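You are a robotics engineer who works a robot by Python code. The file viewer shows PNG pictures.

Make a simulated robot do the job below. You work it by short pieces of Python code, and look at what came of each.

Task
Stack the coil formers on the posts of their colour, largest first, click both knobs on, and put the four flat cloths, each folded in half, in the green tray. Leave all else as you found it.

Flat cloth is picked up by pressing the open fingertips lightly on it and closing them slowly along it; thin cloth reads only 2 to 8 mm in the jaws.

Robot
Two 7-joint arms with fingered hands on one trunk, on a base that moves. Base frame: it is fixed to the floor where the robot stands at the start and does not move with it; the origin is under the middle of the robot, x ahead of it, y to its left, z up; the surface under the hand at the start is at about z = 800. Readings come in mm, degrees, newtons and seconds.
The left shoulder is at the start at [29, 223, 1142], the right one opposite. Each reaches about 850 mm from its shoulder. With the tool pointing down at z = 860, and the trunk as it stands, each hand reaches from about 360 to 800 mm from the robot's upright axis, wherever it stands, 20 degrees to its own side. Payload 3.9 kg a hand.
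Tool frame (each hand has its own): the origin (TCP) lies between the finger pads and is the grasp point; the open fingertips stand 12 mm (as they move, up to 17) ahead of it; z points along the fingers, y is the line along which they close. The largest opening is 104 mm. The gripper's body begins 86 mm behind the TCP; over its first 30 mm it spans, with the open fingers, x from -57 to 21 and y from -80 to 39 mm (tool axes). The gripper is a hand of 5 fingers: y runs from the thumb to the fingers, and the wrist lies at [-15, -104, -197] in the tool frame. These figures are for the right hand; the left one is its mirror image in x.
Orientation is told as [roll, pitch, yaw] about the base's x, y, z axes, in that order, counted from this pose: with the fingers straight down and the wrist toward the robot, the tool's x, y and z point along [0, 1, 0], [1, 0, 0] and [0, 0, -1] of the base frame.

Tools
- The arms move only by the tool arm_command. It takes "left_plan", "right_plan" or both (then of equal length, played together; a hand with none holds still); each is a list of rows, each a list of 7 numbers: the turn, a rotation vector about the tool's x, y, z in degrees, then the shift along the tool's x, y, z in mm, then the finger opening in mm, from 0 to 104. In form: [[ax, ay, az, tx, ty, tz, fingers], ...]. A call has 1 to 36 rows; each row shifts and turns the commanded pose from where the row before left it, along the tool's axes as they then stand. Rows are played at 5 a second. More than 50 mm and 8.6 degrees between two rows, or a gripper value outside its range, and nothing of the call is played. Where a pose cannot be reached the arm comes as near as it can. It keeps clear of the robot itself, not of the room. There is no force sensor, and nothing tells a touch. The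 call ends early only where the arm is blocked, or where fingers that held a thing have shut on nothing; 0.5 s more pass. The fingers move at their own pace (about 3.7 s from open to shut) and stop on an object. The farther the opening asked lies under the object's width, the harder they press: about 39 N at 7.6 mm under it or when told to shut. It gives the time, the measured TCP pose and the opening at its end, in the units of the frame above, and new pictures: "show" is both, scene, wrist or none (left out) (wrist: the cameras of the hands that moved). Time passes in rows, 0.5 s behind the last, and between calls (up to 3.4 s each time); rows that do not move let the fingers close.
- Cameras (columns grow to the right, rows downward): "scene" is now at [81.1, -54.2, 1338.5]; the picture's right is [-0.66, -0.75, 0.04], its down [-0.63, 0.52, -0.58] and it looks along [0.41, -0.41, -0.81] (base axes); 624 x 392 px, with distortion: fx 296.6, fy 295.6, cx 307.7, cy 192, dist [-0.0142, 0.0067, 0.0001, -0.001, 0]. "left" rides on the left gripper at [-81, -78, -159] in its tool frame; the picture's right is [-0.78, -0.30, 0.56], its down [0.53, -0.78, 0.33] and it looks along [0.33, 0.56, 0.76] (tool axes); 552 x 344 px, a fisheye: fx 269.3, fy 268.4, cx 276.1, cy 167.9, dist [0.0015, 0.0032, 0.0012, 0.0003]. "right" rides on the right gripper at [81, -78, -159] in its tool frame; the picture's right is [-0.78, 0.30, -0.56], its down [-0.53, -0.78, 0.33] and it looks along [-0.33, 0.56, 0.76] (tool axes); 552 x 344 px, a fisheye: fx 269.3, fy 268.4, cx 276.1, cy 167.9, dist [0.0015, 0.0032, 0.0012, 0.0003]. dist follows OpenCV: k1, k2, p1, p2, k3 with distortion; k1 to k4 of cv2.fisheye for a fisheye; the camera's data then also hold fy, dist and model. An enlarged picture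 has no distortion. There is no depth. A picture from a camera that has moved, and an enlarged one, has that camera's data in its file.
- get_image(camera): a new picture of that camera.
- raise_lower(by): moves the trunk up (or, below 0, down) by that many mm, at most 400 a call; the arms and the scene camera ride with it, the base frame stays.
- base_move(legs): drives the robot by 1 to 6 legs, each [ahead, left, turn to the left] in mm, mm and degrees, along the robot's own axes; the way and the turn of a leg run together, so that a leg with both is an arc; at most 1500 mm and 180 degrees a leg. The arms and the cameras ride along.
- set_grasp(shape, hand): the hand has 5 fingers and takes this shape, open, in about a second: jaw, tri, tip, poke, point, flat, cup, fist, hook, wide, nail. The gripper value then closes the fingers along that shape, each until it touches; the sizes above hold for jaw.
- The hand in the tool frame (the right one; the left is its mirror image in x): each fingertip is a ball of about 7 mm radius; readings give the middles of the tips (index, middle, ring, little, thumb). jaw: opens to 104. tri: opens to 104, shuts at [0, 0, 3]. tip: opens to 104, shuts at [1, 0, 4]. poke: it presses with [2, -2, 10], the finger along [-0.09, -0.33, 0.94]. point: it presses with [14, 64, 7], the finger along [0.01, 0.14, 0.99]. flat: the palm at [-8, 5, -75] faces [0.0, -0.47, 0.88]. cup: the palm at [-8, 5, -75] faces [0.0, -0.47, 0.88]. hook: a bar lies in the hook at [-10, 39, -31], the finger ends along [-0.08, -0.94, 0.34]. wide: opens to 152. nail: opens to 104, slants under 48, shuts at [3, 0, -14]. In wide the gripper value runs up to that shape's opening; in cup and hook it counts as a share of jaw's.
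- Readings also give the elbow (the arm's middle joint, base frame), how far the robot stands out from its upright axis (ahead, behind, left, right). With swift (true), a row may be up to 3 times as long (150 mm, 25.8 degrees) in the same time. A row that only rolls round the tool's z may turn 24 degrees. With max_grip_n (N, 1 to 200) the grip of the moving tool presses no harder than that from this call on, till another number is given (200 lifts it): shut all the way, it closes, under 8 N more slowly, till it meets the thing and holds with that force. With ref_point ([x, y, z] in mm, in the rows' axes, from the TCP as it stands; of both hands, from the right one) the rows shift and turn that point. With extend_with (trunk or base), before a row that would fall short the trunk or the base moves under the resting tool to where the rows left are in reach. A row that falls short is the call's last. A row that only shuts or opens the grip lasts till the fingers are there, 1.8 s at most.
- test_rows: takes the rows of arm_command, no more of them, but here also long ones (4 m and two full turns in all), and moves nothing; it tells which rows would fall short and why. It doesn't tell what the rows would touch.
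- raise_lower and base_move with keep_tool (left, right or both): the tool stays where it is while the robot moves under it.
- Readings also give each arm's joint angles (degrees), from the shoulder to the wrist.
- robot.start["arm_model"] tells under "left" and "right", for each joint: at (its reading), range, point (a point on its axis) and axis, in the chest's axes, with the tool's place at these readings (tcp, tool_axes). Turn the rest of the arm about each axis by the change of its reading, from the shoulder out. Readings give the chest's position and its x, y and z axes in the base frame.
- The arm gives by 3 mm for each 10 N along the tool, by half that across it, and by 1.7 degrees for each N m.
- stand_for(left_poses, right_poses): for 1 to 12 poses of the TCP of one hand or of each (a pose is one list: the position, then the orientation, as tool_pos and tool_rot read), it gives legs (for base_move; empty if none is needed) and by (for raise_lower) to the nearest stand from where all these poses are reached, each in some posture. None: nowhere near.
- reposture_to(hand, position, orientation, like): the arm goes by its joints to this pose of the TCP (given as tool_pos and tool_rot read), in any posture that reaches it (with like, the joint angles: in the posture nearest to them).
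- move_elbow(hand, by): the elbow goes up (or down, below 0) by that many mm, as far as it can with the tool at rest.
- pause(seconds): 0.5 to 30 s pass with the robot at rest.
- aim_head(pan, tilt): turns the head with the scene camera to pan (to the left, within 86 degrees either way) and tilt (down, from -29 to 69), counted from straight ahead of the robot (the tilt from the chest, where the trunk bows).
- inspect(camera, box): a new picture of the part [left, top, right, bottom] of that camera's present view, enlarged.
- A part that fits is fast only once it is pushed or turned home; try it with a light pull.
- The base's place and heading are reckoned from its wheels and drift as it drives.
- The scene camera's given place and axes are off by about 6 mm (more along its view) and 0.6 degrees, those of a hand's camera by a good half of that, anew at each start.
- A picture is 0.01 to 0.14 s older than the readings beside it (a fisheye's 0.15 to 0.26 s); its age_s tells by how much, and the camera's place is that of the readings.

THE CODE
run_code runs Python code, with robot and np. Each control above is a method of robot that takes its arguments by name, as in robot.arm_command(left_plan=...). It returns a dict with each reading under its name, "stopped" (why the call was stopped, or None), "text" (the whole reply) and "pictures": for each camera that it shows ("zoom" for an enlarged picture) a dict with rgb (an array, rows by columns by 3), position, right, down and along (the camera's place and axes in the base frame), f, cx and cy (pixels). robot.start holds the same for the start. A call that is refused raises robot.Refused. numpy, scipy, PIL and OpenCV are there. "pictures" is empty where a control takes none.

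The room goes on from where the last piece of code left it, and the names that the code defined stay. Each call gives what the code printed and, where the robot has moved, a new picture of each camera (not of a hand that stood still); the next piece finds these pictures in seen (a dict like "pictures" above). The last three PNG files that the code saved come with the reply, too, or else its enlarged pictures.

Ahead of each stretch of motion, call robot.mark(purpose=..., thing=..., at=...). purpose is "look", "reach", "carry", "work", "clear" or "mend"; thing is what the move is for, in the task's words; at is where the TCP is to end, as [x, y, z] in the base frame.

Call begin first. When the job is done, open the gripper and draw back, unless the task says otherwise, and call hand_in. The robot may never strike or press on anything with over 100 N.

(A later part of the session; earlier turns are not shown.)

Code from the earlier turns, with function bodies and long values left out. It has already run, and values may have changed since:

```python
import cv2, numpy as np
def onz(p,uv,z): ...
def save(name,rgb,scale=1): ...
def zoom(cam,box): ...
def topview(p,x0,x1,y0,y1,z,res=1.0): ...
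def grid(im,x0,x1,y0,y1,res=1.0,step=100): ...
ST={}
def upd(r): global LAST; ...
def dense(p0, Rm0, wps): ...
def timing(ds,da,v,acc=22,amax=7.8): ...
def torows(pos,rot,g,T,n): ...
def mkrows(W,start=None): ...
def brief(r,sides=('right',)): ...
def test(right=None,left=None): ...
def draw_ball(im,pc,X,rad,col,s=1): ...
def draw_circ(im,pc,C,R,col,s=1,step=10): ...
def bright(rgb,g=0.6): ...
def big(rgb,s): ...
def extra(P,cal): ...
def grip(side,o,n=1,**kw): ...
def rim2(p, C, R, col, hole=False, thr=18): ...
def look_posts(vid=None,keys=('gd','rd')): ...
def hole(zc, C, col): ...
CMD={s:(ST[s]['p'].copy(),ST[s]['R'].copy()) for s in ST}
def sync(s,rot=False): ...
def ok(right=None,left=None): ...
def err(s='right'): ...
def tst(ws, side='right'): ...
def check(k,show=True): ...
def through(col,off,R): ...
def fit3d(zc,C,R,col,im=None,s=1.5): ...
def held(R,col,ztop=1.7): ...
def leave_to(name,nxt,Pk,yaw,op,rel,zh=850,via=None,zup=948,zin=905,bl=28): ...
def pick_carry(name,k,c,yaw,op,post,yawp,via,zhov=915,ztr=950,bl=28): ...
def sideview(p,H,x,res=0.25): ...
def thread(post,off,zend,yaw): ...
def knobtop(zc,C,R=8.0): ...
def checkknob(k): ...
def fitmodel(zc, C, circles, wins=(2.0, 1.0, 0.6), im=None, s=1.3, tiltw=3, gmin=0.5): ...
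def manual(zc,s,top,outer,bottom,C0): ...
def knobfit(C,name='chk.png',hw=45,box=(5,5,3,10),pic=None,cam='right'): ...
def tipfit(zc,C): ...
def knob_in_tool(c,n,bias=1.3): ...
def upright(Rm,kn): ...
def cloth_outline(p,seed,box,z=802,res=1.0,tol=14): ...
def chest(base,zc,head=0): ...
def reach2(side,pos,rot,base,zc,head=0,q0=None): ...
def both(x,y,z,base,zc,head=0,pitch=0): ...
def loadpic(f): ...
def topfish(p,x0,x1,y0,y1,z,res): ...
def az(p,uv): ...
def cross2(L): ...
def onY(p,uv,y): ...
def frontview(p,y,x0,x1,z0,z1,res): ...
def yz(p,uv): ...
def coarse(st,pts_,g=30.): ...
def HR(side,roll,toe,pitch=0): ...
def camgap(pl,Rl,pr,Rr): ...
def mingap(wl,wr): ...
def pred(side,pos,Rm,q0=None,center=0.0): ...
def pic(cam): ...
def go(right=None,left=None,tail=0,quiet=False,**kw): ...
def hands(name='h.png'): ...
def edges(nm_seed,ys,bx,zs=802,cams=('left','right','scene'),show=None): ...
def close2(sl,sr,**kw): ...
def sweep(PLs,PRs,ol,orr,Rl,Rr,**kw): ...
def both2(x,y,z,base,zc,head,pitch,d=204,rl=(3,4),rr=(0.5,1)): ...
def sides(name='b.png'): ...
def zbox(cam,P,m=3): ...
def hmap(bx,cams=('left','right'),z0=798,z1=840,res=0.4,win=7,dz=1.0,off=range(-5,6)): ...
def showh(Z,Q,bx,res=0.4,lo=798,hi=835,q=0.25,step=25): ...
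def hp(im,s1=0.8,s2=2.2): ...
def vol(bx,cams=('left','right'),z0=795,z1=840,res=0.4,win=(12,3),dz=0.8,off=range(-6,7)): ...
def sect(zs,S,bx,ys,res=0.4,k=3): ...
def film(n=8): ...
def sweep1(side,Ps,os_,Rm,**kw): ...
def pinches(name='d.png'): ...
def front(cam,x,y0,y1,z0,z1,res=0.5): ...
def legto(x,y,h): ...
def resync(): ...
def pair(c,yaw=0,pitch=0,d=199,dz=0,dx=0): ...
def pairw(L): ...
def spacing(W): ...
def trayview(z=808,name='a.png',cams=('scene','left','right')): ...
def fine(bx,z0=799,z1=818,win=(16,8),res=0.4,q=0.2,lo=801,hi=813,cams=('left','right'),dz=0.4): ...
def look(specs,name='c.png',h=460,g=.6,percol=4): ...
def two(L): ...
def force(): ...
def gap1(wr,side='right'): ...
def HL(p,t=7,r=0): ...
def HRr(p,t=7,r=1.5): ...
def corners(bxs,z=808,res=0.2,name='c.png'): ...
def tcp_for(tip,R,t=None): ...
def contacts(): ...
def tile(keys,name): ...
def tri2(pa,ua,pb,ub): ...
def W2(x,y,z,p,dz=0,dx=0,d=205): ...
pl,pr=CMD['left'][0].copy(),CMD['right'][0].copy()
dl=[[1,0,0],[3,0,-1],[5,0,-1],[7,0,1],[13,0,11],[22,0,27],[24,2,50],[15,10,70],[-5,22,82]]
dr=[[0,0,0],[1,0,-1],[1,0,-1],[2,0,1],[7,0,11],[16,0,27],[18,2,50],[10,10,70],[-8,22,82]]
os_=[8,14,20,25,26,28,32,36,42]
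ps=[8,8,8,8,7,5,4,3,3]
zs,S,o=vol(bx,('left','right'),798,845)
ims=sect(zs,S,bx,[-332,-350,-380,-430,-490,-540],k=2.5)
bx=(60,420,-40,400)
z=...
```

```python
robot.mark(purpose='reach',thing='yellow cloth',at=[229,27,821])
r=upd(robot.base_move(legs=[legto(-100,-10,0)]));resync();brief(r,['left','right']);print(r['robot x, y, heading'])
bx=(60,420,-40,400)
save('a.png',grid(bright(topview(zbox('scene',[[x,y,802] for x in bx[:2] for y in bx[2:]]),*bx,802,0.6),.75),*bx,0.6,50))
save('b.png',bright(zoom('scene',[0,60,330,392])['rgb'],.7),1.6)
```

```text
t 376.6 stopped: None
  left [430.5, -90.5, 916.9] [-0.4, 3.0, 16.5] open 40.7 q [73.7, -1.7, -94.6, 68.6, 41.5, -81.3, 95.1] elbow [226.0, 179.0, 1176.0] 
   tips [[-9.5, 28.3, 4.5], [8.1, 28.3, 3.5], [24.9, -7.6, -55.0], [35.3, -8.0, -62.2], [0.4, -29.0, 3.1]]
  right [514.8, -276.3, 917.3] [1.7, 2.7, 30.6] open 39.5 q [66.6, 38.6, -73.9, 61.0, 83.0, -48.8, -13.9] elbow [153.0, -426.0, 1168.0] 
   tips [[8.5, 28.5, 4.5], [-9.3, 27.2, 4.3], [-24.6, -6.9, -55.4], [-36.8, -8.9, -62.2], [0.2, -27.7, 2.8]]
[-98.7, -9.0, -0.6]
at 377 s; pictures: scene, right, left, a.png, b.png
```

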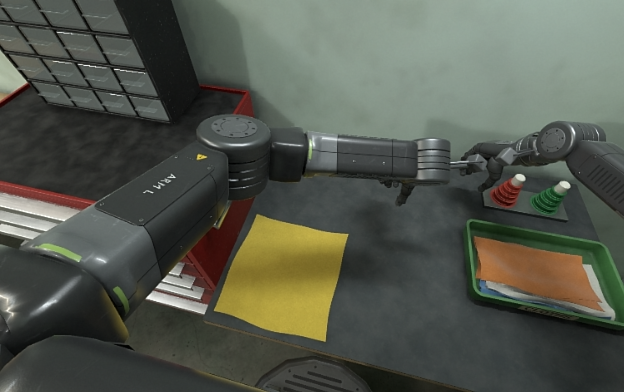

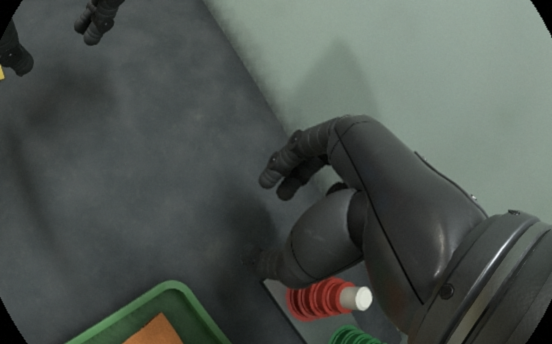

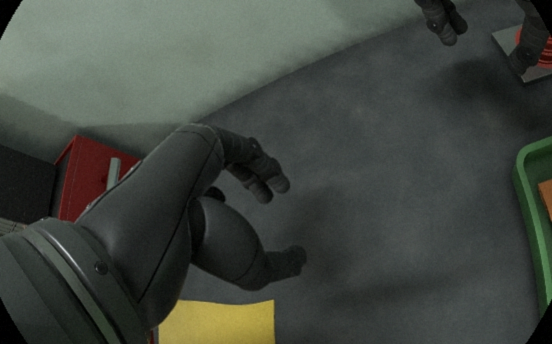

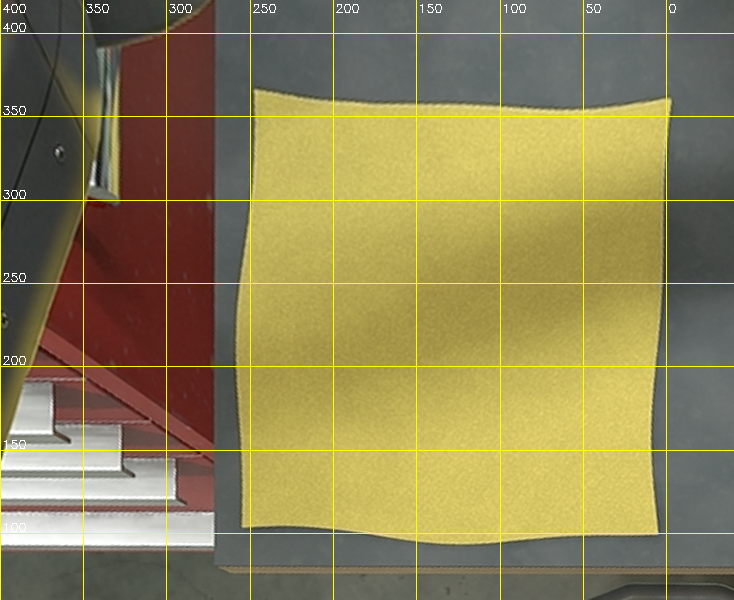

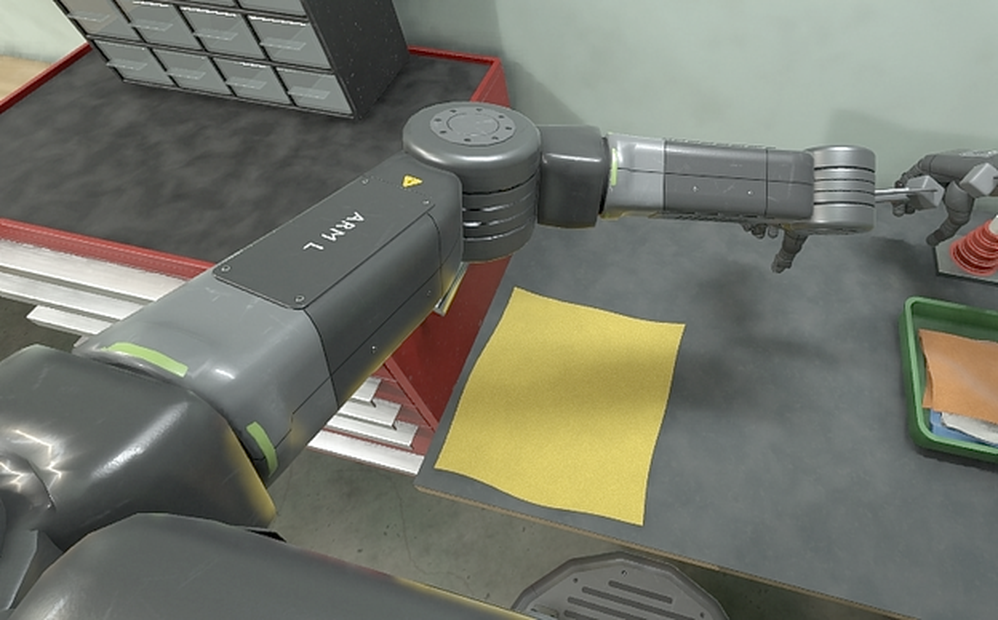

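```python
p=pic('scene');c=np.array(p['position']);print(c)
for uv in((0,180),(90,202),(172,122),(248,92),(197,88)):print(uv,onz(p,np.array(uv,float),970).round())
for P in([299,329,802],[303,345,802]):print('bar',(c+(np.array(P)-c)*(c[2]-890)/(c[2]-802)).round())
Rl=HL(-0.3,10);Rr=HRr(-0.25,10)
Ph=(np.array([232.5,215,821.]),np.array([229.5,28,821.]))
wl=[(np.array([270,165,915.]),HL(0,10),72,35,50),(Ph[0]+[-2,-6,45],Rl,72,25,25),(Ph[0]+[0,0,12],Rl,72,18,0),(Ph[0],Rl,72,8,0)]
wr=[(np.array([285,-35,915.]),HRr(0,10),72,35,50),(Ph[1]+[0,-8,45],Rr,72,25,25),(Ph[1]+[0,0,12],Rr,72,18,0),(Ph[1],Rr,72,8,0)]
print(mingap(wl,wr),ok(left=wl,right=wr),len(mkrows(dict(left=wl,right=wr),CMD)['left_plan']))
for s,w_ in(('left',wl),('right',wr)):
    D=dense(*CMD[s],w_);q=None
    for i in range(0,len(D[0]),12):
        q,e,P=pred(s,D[0][i],D[1][i].as_matrix(),q)
        if i%36==0 or i==len(D[0])-1:print(s,D[0][i].round(),q.round(),round(e,1),'elbow',P[3].round(),'wrist',P[5].round())
# hand's outer points near the bar
pts=np.array([[58,74,-30],[58,45,-60],[57,39,-86],[57,39,-116],[46,0,-60],[17,60,-20],[17,62,-45]])
print((Ph[0]+[0,0,-9]+pts@Rl.T).round())
```

```text
[ -32.7    6.8 1470. ]
(0, 180) [221. 776. 970.]
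(90, 202) [214. 538. 970.]
(172, 122) [490. 501. 970.]
(248, 92) [662. 353. 970.]
(197, 88) [649. 508. 970.]
bar [255. 287. 890.]
bar [259. 300. 890.]
53.86928237430713 True 18
left [430. -90. 917.] [ 74.  -2. -95.  68.  41. -81.  95.] 0.0 elbow [ 229.  177. 1175.] wrist [ 336. -101. 1119.]
left [334.  63. 916.] [  74.   33. -102.  114.   32.  -77.   95.] 0.0 elbow [ 193.  369. 1188.] wrist [ 234.   78. 1115.]
left [263. 172. 903.] [  73.   59. -110.  131.   20.  -63.   86.] 0.0 elbow [  95.  480. 1208.] wrist [ 162.  205. 1100.]
left [239. 200. 876.] [  68.   64. -113.  131.   11.  -59.   88.] 0.0 elbow [  65.  497. 1203.] wrist [ 138.  233. 1073.]
left [231. 211. 853.] [  65.   65. -114.  129.    6.  -56.   90.] 0.0 elbow [  57.  499. 1196.] wrist [ 130.  244. 1050.]
left [232. 215. 833.] [  63.   64. -114.  126.    3.  -54.   91.] 0.0 elbow [  59.  496. 1188.] wrist [ 131.  248. 1030.]
left [232. 215. 826.] [  62.   63. -114.  125.    2.  -53.   92.] 0.0 elbow [  60.  494. 1184.] wrist [ 131.  248. 1023.]
left [232. 215. 821.] [  61.   63. -114.  124.    1.  -53.   93.] 0.0 elbow [  61.  493. 1182.] wrist [ 131.  248. 1018.]
right [ 515. -276.  917.] [ 67.  39. -74.  61.  83. -49. -14.] 0.0 elbow [ 156. -426. 1167.] wrist [ 444. -343. 1119.]
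right [ 377. -132.  916.] [ 61.  42. -81. 106.  39. -60.  53.] 0.0 elbow [ 133. -441. 1146.] wrist [ 287. -182. 1114.]
right [275. -25. 903.] [ 53.  26. -86. 118.  18. -86.  79.] 0.0 elbow [ 151. -365. 1088.] wrist [ 174.  -63. 1099.]
right [241.   9. 876.] [ 49.  20. -90. 117.  12. -89.  84.] 0.0 elbow [ 146. -332. 1063.] wrist [ 140.  -29. 1072.]
right [230.  23. 853.] [ 47.  18. -92. 113.   9. -88.  85.] 0.0 elbow [ 140. -318. 1050.] wrist [ 129.  -15. 1049.]
right [230.  28. 833.] [ 45.  17. -93. 110.   7. -85.  86.] 0.0 elbow [ 135. -313. 1043.] wrist [ 128.  -10. 1029.]
right [230.  28. 826.] [ 45.  17. -94. 109.   6. -84.  86.] 0.0 elbow [ 133. -312. 1041.] wrist [ 128.  -10. 1022.]
right [230.  28. 821.] [ 44.  17. -94. 108.   6. -84.  86.] 0.0 elbow [ 132. -312. 1040.] wrist [ 128.  -10. 1017.]
[[315. 259. 842.]
 [287. 264. 872.]
 [280. 264. 898.]
 [280. 264. 928.]
 [240. 260. 872.]
 [294. 221. 832.]
 [296. 221. 857.]]
at 377 s; pictures: scene
```

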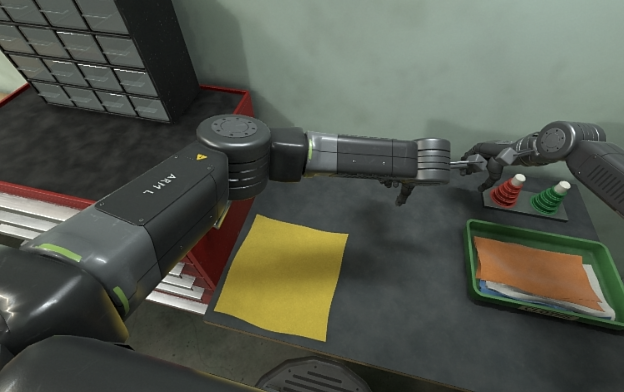

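```python
Ph=(np.array([232.5,215,821.]),np.array([228.5,28,821.]))
wl=[(np.array([270,165,915.]),HL(0,10),72,35,50),(Ph[0]+[-2,-6,45],Rl,72,25,25),(Ph[0]+[0,0,12],Rl,72,18,0),(Ph[0],Rl,72,8,0)]
wr=[(np.array([285,-35,915.]),HRr(0,10),72,35,50),(Ph[1]+[0,-8,45],Rr,72,25,25),(Ph[1]+[0,0,12],Rr,72,18,0),(Ph[1],Rr,72,8,0)]
robot.mark(purpose='reach',thing='yellow cloth',at=[228,28,812])
r=go(left=wl,right=wr)
EZ={s:err(s)[2] for s in('left','right')}
for s in('left','right'):
    print(s,ST[s]['p']+ST[s]['tips'][[0,1,4]]@ST[s]['R'].T)
YB=(80,380,-20,280)
edges(None,None,YB)
```

```text
right err [0.  0.1 0.7] left err [-0.6 -0.2  0.1] rows 18 t 381.2 stopped: None
  right [228.5, 28.1, 821.7] [1.5, -0.5, 10.0] open 73.5 q [43.0, 17.2, -92.4, 108.5, 5.0, -83.4, 84.8] elbow [123.0, -314.0, 1036.0] 
   tips [[8.9, 42.7, 4.0], [-8.6, 42.8, 4.2], [-24.6, -6.9, -55.4], [-36.8, -8.9, -62.2], [-1.7, -45.2, 3.6]]
  left [231.9, 214.8, 821.1] [-0.1, -0.3, -10.1] open 70.3 q [60.9, 62.5, -113.7, 123.6, 1.9, -53.0, 92.3] elbow [59.0, 493.0, 1181.0] 
   tips [[-8.9, 43.1, 4.0], [7.4, 42.8, 4.2], [24.9, -7.6, -55.0], [35.3, -8.0, -62.2], [0.2, -43.6, 3.1]]
  !! ["left joints allow a turn about the tool's z of: [50.0, -110.0]", "right joints allow a turn about the tool's z of: [60.0, -80.0]"]
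left [[272.8 198.5 817.3]
 [275.4 214.6 817.1]
 [189.  222.6 817.8]]
right [[269.   44.4 818.3]
 [272.2  27.2 817.6]
 [184.3  18.7 817.7]]
at 381 s; pictures: scene, right, left, a.png
```

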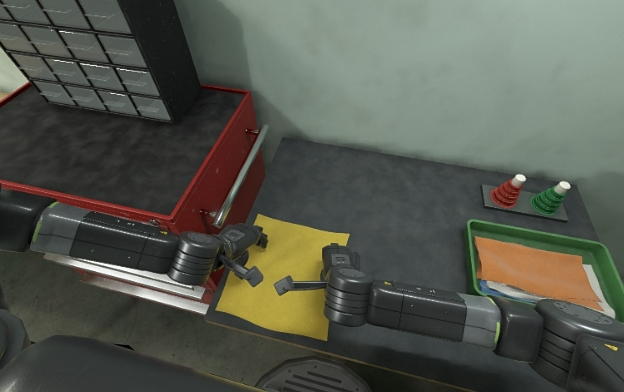

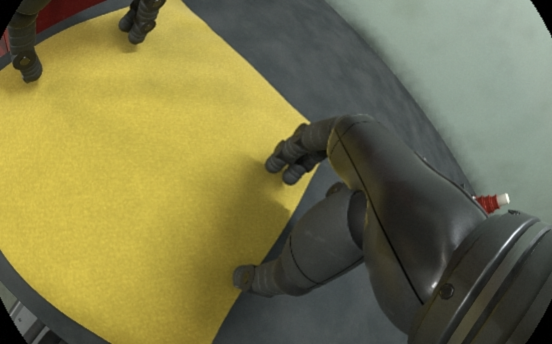

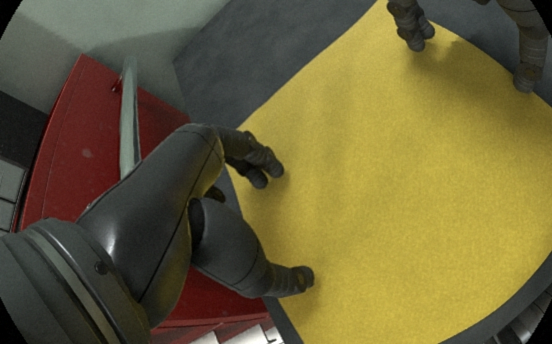

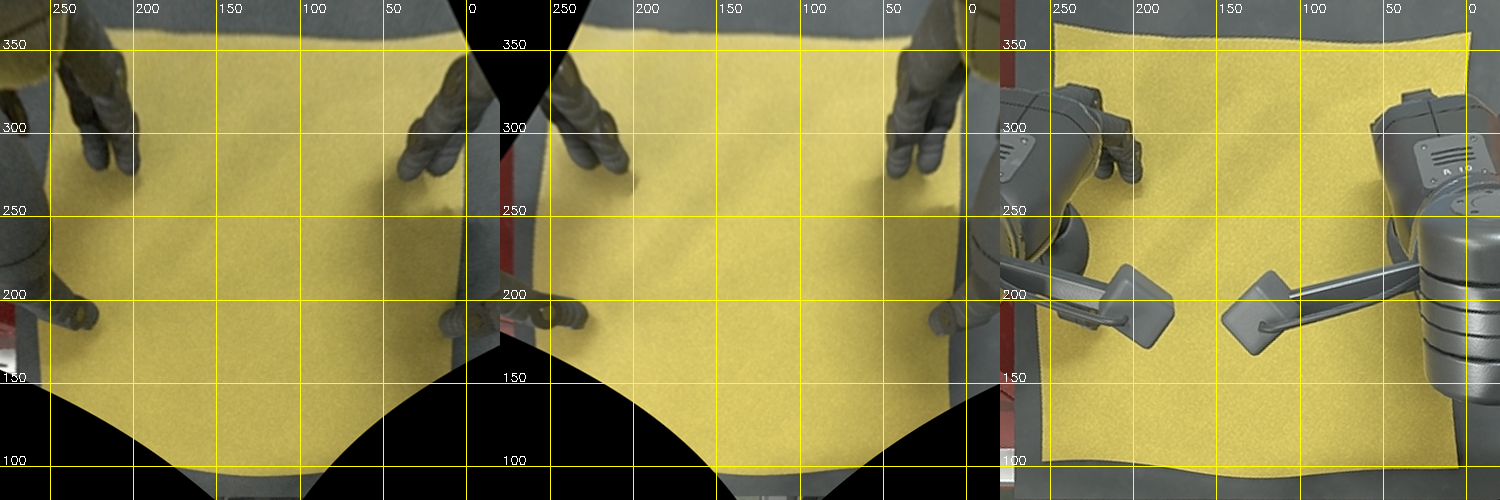

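```python
P1=[np.array([*(Ph[i][:2]+[0,i*1.5]),812.8-1.6-EZ[s]]) for i,s in enumerate(('left','right'))]
r=go(left=[(P1[0],Rl,72,4,0)],right=[(P1[1],Rr,72,4,0)],max_grip_n=7)
print(force())
for s in('left','right'):
    print(s,ST[s]['p']+ST[s]['tips'][[0,1,4]]@ST[s]['R'].T)
contacts()
```

```text
right err [0.7 0.1 1.9] left err [-0.5  0.   1.3] rows 3 t 382.3 stopped: None
  right [229.2, 29.6, 812.4] [1.4, -0.7, 10.0] open 73.3 q [42.2, 16.8, -92.7, 106.7, 4.1, -82.1, 84.9] elbow [120.0, -312.0, 1033.0] 
   tips [[8.9, 42.7, 4.0], [-9.1, 41.7, 3.4], [-24.6, -6.9, -55.4], [-36.8, -8.9, -62.2], [-1.7, -45.2, 3.6]]
  left [232.0, 215.0, 812.4] [-0.1, -0.4, -10.0] open 70.6 q [59.6, 61.7, -113.5, 122.1, 0.6, -52.5, 93.2] elbow [60.0, 491.0, 1176.0] 
   tips [[-8.9, 43.1, 4.0], [8.4, 42.7, 3.6], [24.9, -7.6, -55.0], [35.3, -8.0, -62.2], [0.2, -43.6, 3.1]]
  !! ["left joints allow a turn about the tool's z of: [50.0, -110.0]", "right joints allow a turn about the tool's z of: [60.0, -80.0]"]
{'left': np.float64(4.0), 'right': np.float64(4.0)}
left [[272.9 198.7 808.7]
 [275.5 215.8 809.1]
 [189.1 222.8 809. ]]
right [[269.7  45.9 809.1]
 [271.9  28.  809.3]
 [185.   20.2 808.2]]
at 382 s; pictures: scene, right, left, c.png
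```

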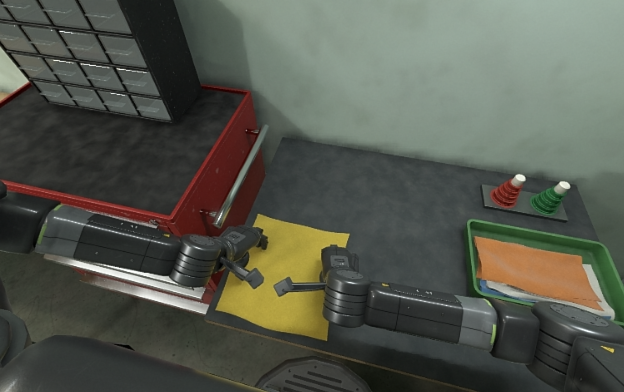

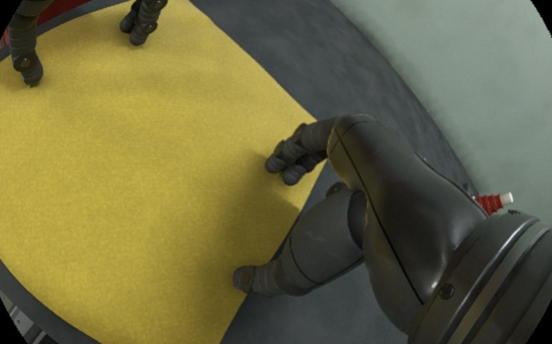

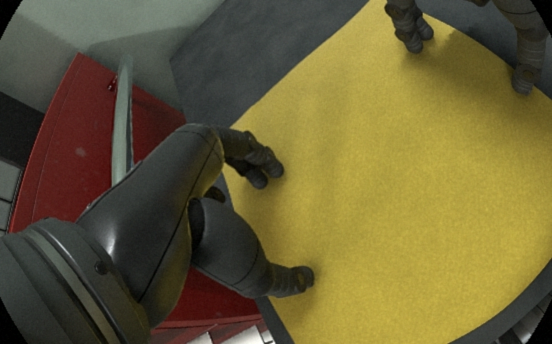

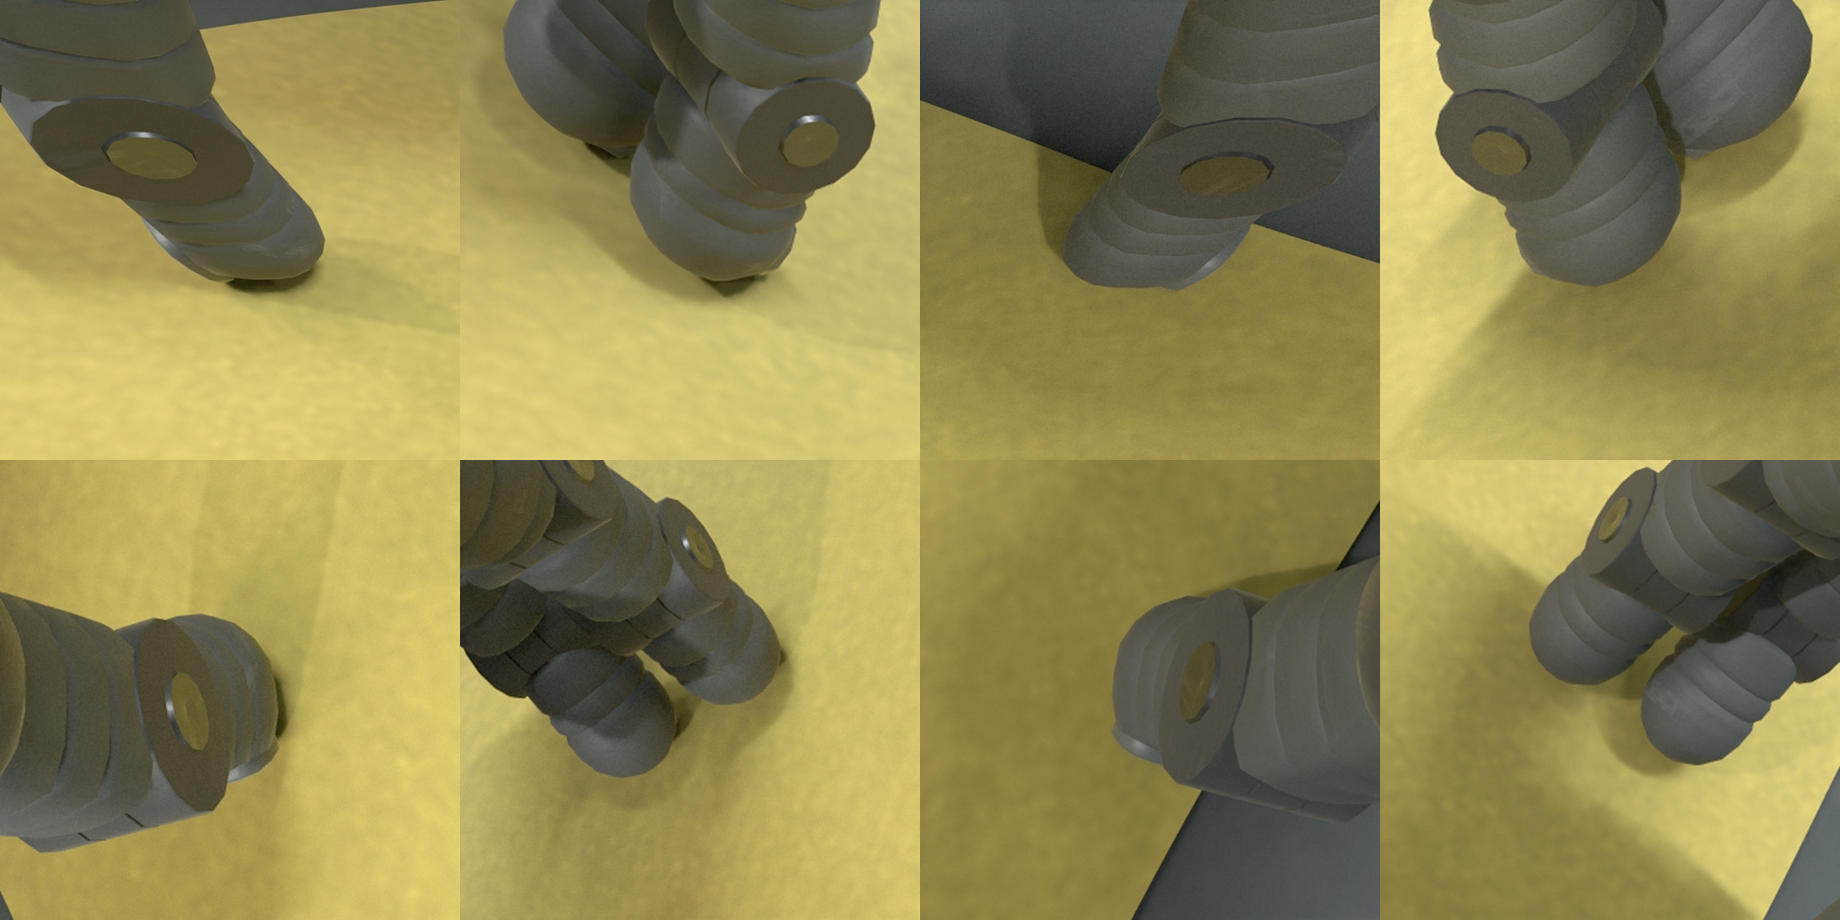

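```python
robot.mark(purpose='work',thing='yellow cloth',at=[228,29,812])
Rr=HRr(0.1,10)
pl=CMD['left'][0]+[0,0,-0.4];pr=CMD['right'][0]+[0,0,-0.45]
r=sweep([pl,pl],[pr,pr],[72,28],[72,28],Rl,Rr,max_grip_n=7)
print(force())
edges(None,None,YB)
look([('right',[232,215,808],45),('left',[228,28,808],45)],h=700,percol=2)
```

```text
t 384.3 stopped: None
  left [231.5, 215.0, 811.8] [-0.2, -0.1, -10.0] open 25.4 q [59.7, 61.7, -113.5, 122.0, 1.1, -52.3, 93.0] elbow [61.0, 491.0, 1176.0] 
   tips [[-8.2, 13.8, 3.1], [9.0, 16.1, 2.2], [24.6, -7.2, -60.0], [35.8, -7.4, -66.3], [0.1, -18.0, 1.3]]
  right [229.8, 30.2, 812.0] [1.3, -0.4, 10.0] open 33.2 q [42.3, 16.7, -92.5, 106.5, 4.5, -82.0, 84.7] elbow [121.0, -311.0, 1033.0] 
   tips [[7.8, 13.5, 3.1], [-8.9, 31.4, 3.6], [-24.7, -7.5, -61.4], [-35.7, -7.2, -67.3], [0.7, -18.8, 2.2]]
  !! ["left joints allow a turn about the tool's z of: [50.0, -110.0]", "right joints allow a turn about the tool's z of: [60.0, -80.0]"]
err [-1.   0.   1.1] [1.3 0.7 2. ]
{'left': np.float64(3.3), 'right': np.float64(4.2)}
at 385 s; pictures: scene, right, left, a.png, c.png
```

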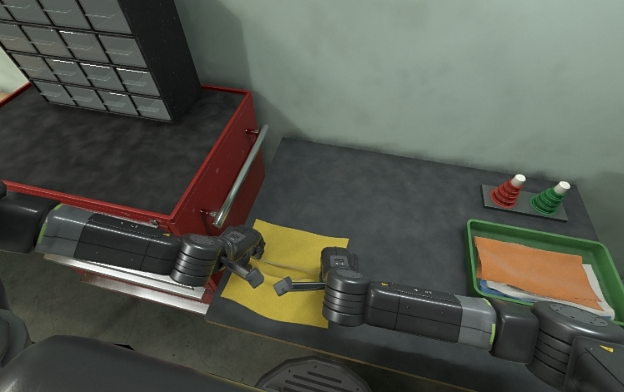

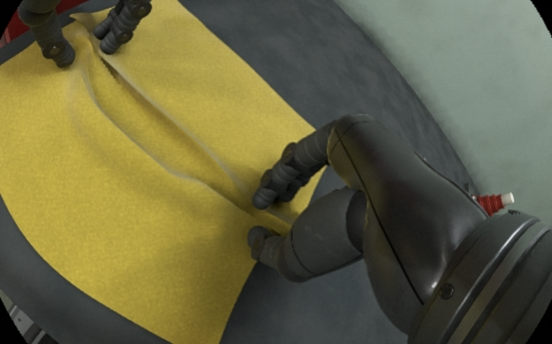

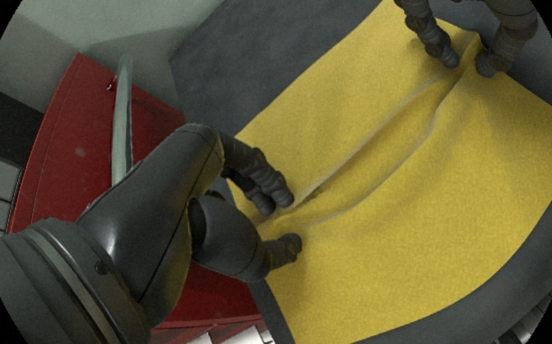

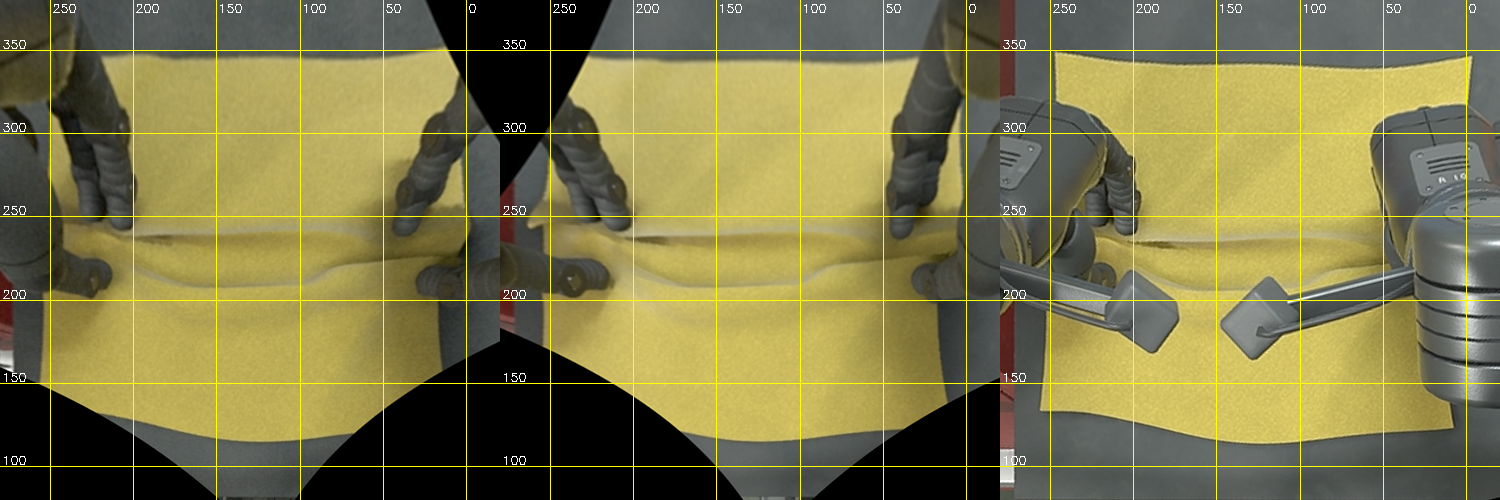

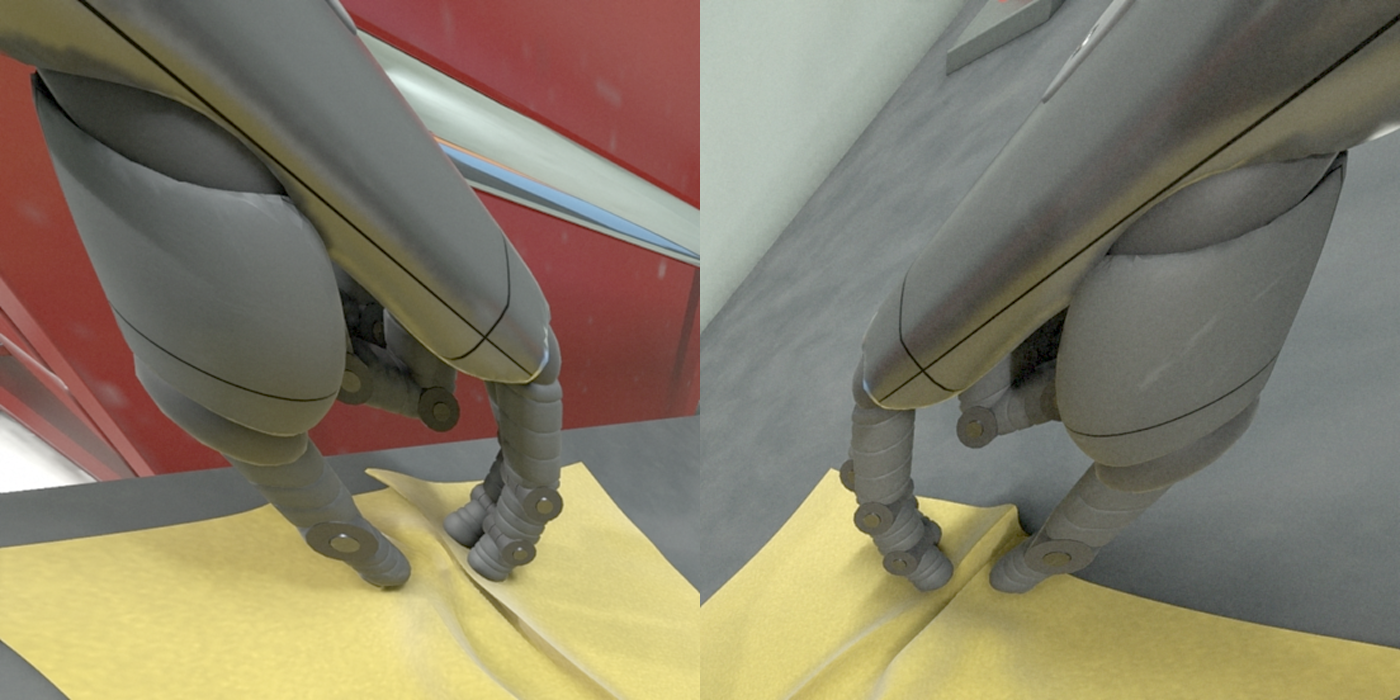

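```python
bx=(180,280,10,250)
zs,S,o=vol(bx,('left','right'),796,830,win=(7,2.5));print(o)
ims=sect(zs,S,bx,[235,215,195,170,120,75,50,30],k=2.4)
save('a.png',np.vstack([np.hstack(ims[i:i+4]) for i in range(0,8,4)]))
look([('right',[232,222,806],22),('left',[232,222,806],26),('left',[228,22,806],22),('right',[228,22,806],26)],h=480,percol=4,g=.9)
```

```text
0
at 385 s; pictures: a.png, c.png
```

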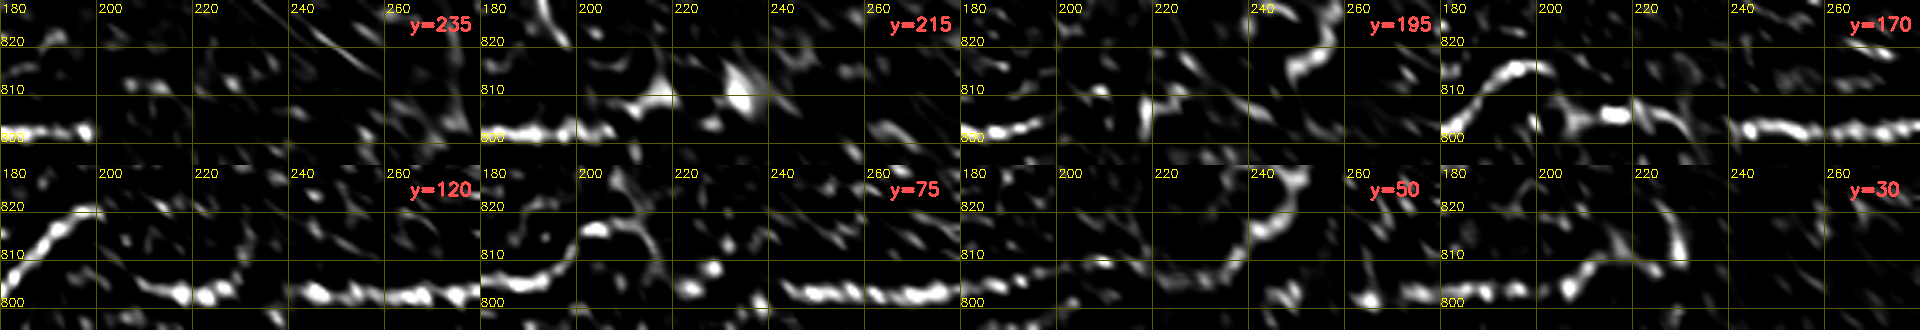

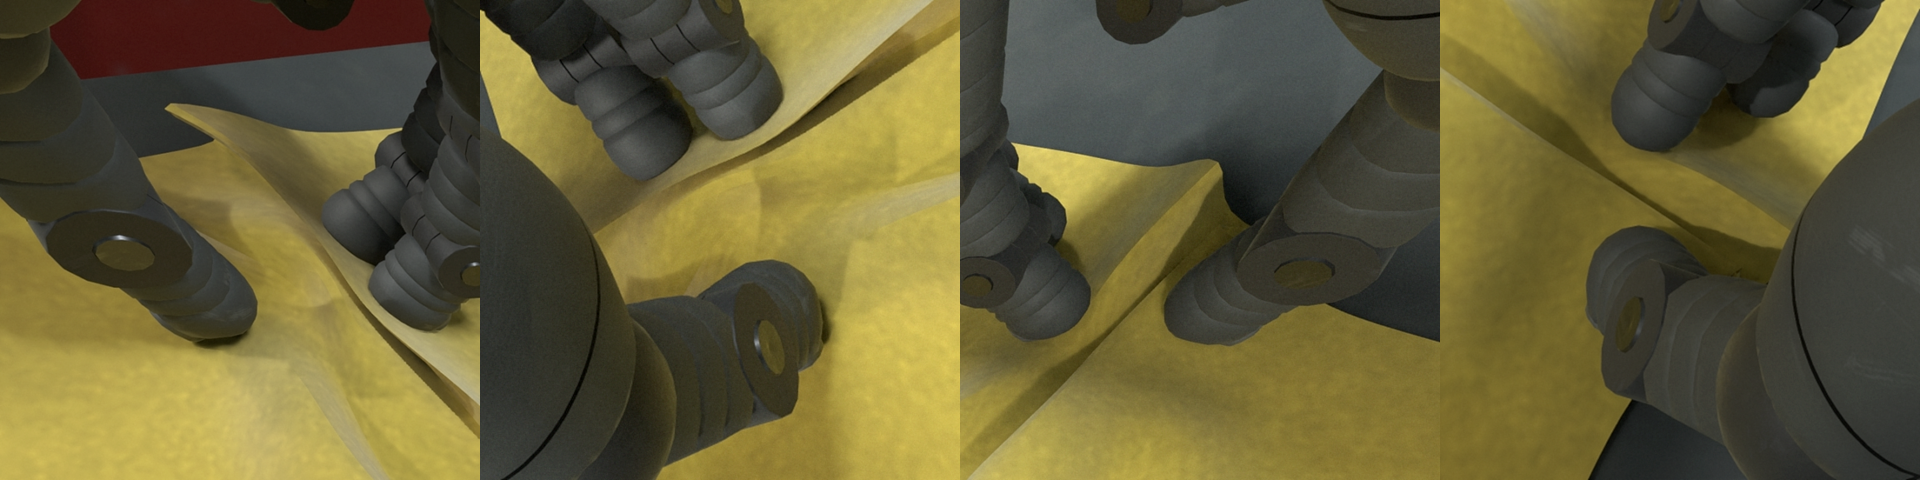

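```python
r=close2([0],[0],max_grip_n=7)
print(force())
edges(None,None,YB);pinches()
```

```text
t 385.6 stopped: None
  left [232.6, 215.2, 811.5] [-0.1, -0.3, -10.0] open 14.1 q [59.6, 61.6, -113.5, 121.9, 0.8, -52.3, 93.2] elbow [61.0, 491.0, 1176.0] 
   tips [[-9.1, 8.9, 2.7], [9.8, 10.6, 1.4], [25.9, -5.5, -63.2], [35.9, -6.5, -68.2], [-0.4, -10.7, 1.1]]
  right [229.1, 30.2, 811.5] [1.4, -0.2, 10.0] open 19.7 q [42.3, 16.7, -92.5, 106.5, 4.6, -82.0, 84.7] elbow [121.0, -311.0, 1033.0] 
   tips [[8.8, 7.2, 3.5], [-8.8, 20.1, 2.3], [-24.9, -4.2, -65.4], [-36.9, -6.5, -70.6], [0.3, -12.1, 0.8]]
  !! ["left joints allow a turn about the tool's z of: [50.0, -110.0]", "right joints allow a turn about the tool's z of: [60.0, -80.0]"]
err [0.1 0.2 0.8] [0.6 0.7 1.5]
{'left': np.float64(2.3), 'right': np.float64(2.5)}
at 386 s; pictures: scene, right, left, a.png, d.png
```

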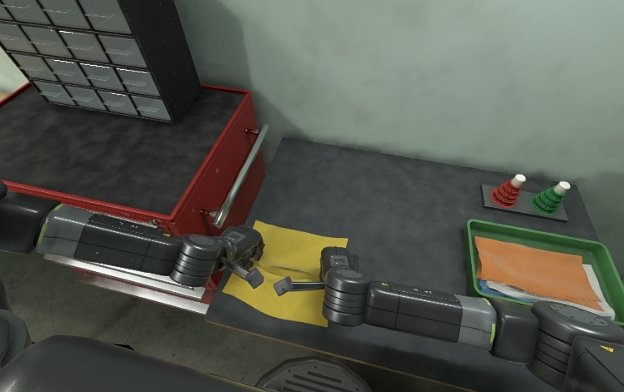

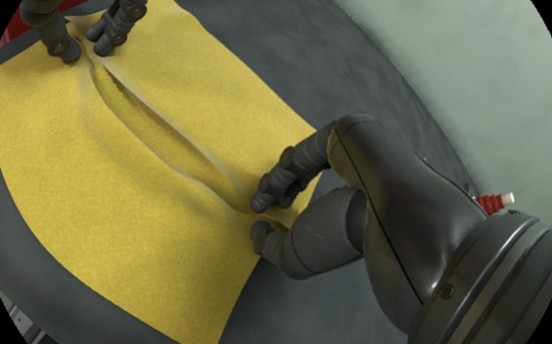

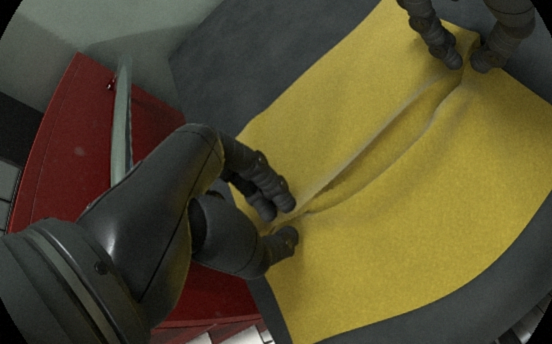

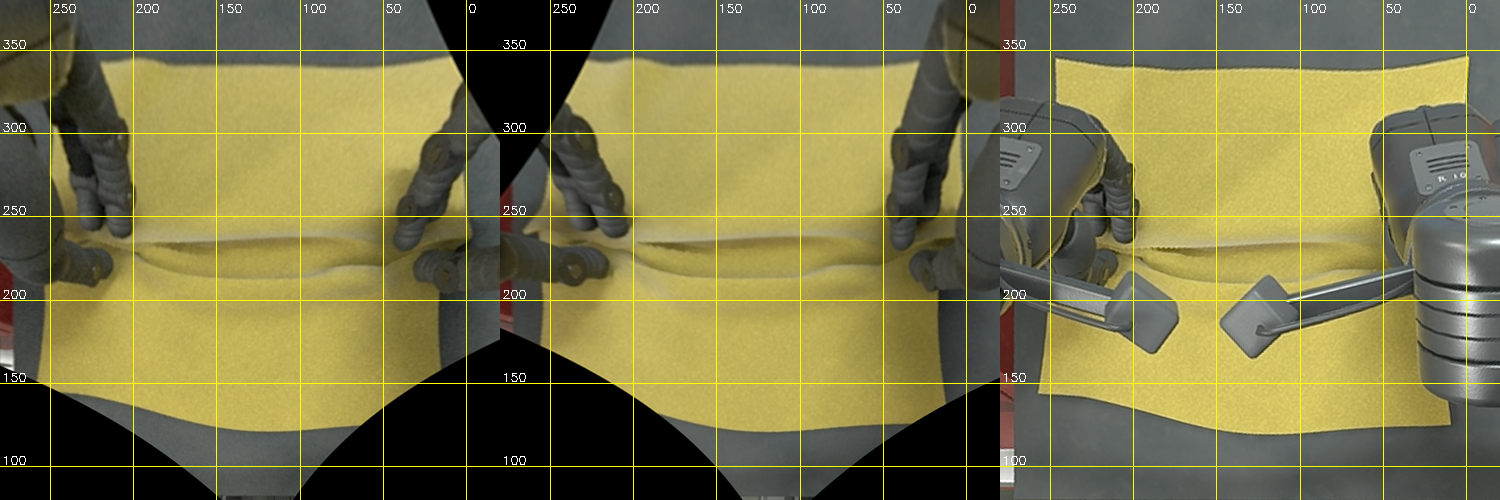

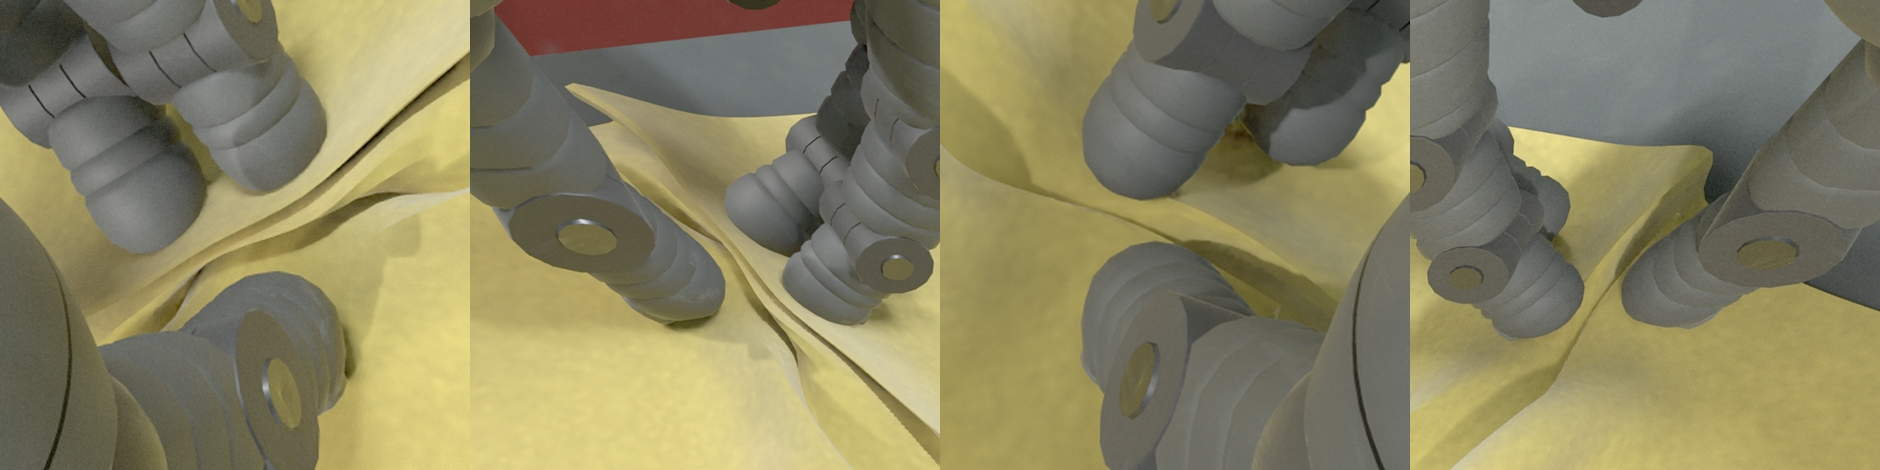

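```python
r=close2([0,0],[0,0],max_grip_n=12)
print(force())
edges(None,None,YB);pinches()
```

```text
t 386.5 stopped: None
  left [232.9, 215.0, 812.8] [-0.2, -0.5, -10.0] open 7.1 q [59.6, 61.7, -113.4, 122.0, 0.7, -52.4, 93.2] elbow [60.0, 491.0, 1176.0] 
   tips [[-8.1, 6.8, 4.2], [9.6, 6.7, 2.3], [25.1, -3.7, -65.6], [37.3, -6.4, -69.6], [-1.2, -6.5, 1.3]]
  right [228.2, 30.4, 811.6] [1.4, -0.1, 10.0] open 7.6 q [42.2, 16.6, -92.5, 106.5, 4.7, -82.0, 84.7] elbow [121.0, -311.0, 1033.0] 
   tips [[7.9, 1.7, 2.9], [-8.7, 12.5, 1.6], [-24.9, -4.2, -65.4], [-36.9, -6.5, -70.6], [-1.0, -3.6, -0.1]]
  !! ["left joints allow a turn about the tool's z of: [50.0, -110.0]", "right joints allow a turn about the tool's z of: [60.0, -80.0]"]
err [0.4 0.  2.1] [-0.3  0.9  1.6]
{'left': np.float64(6.7), 'right': np.float64(2.8)}
at 387 s; pictures: scene, right, left, a.png, d.png
```

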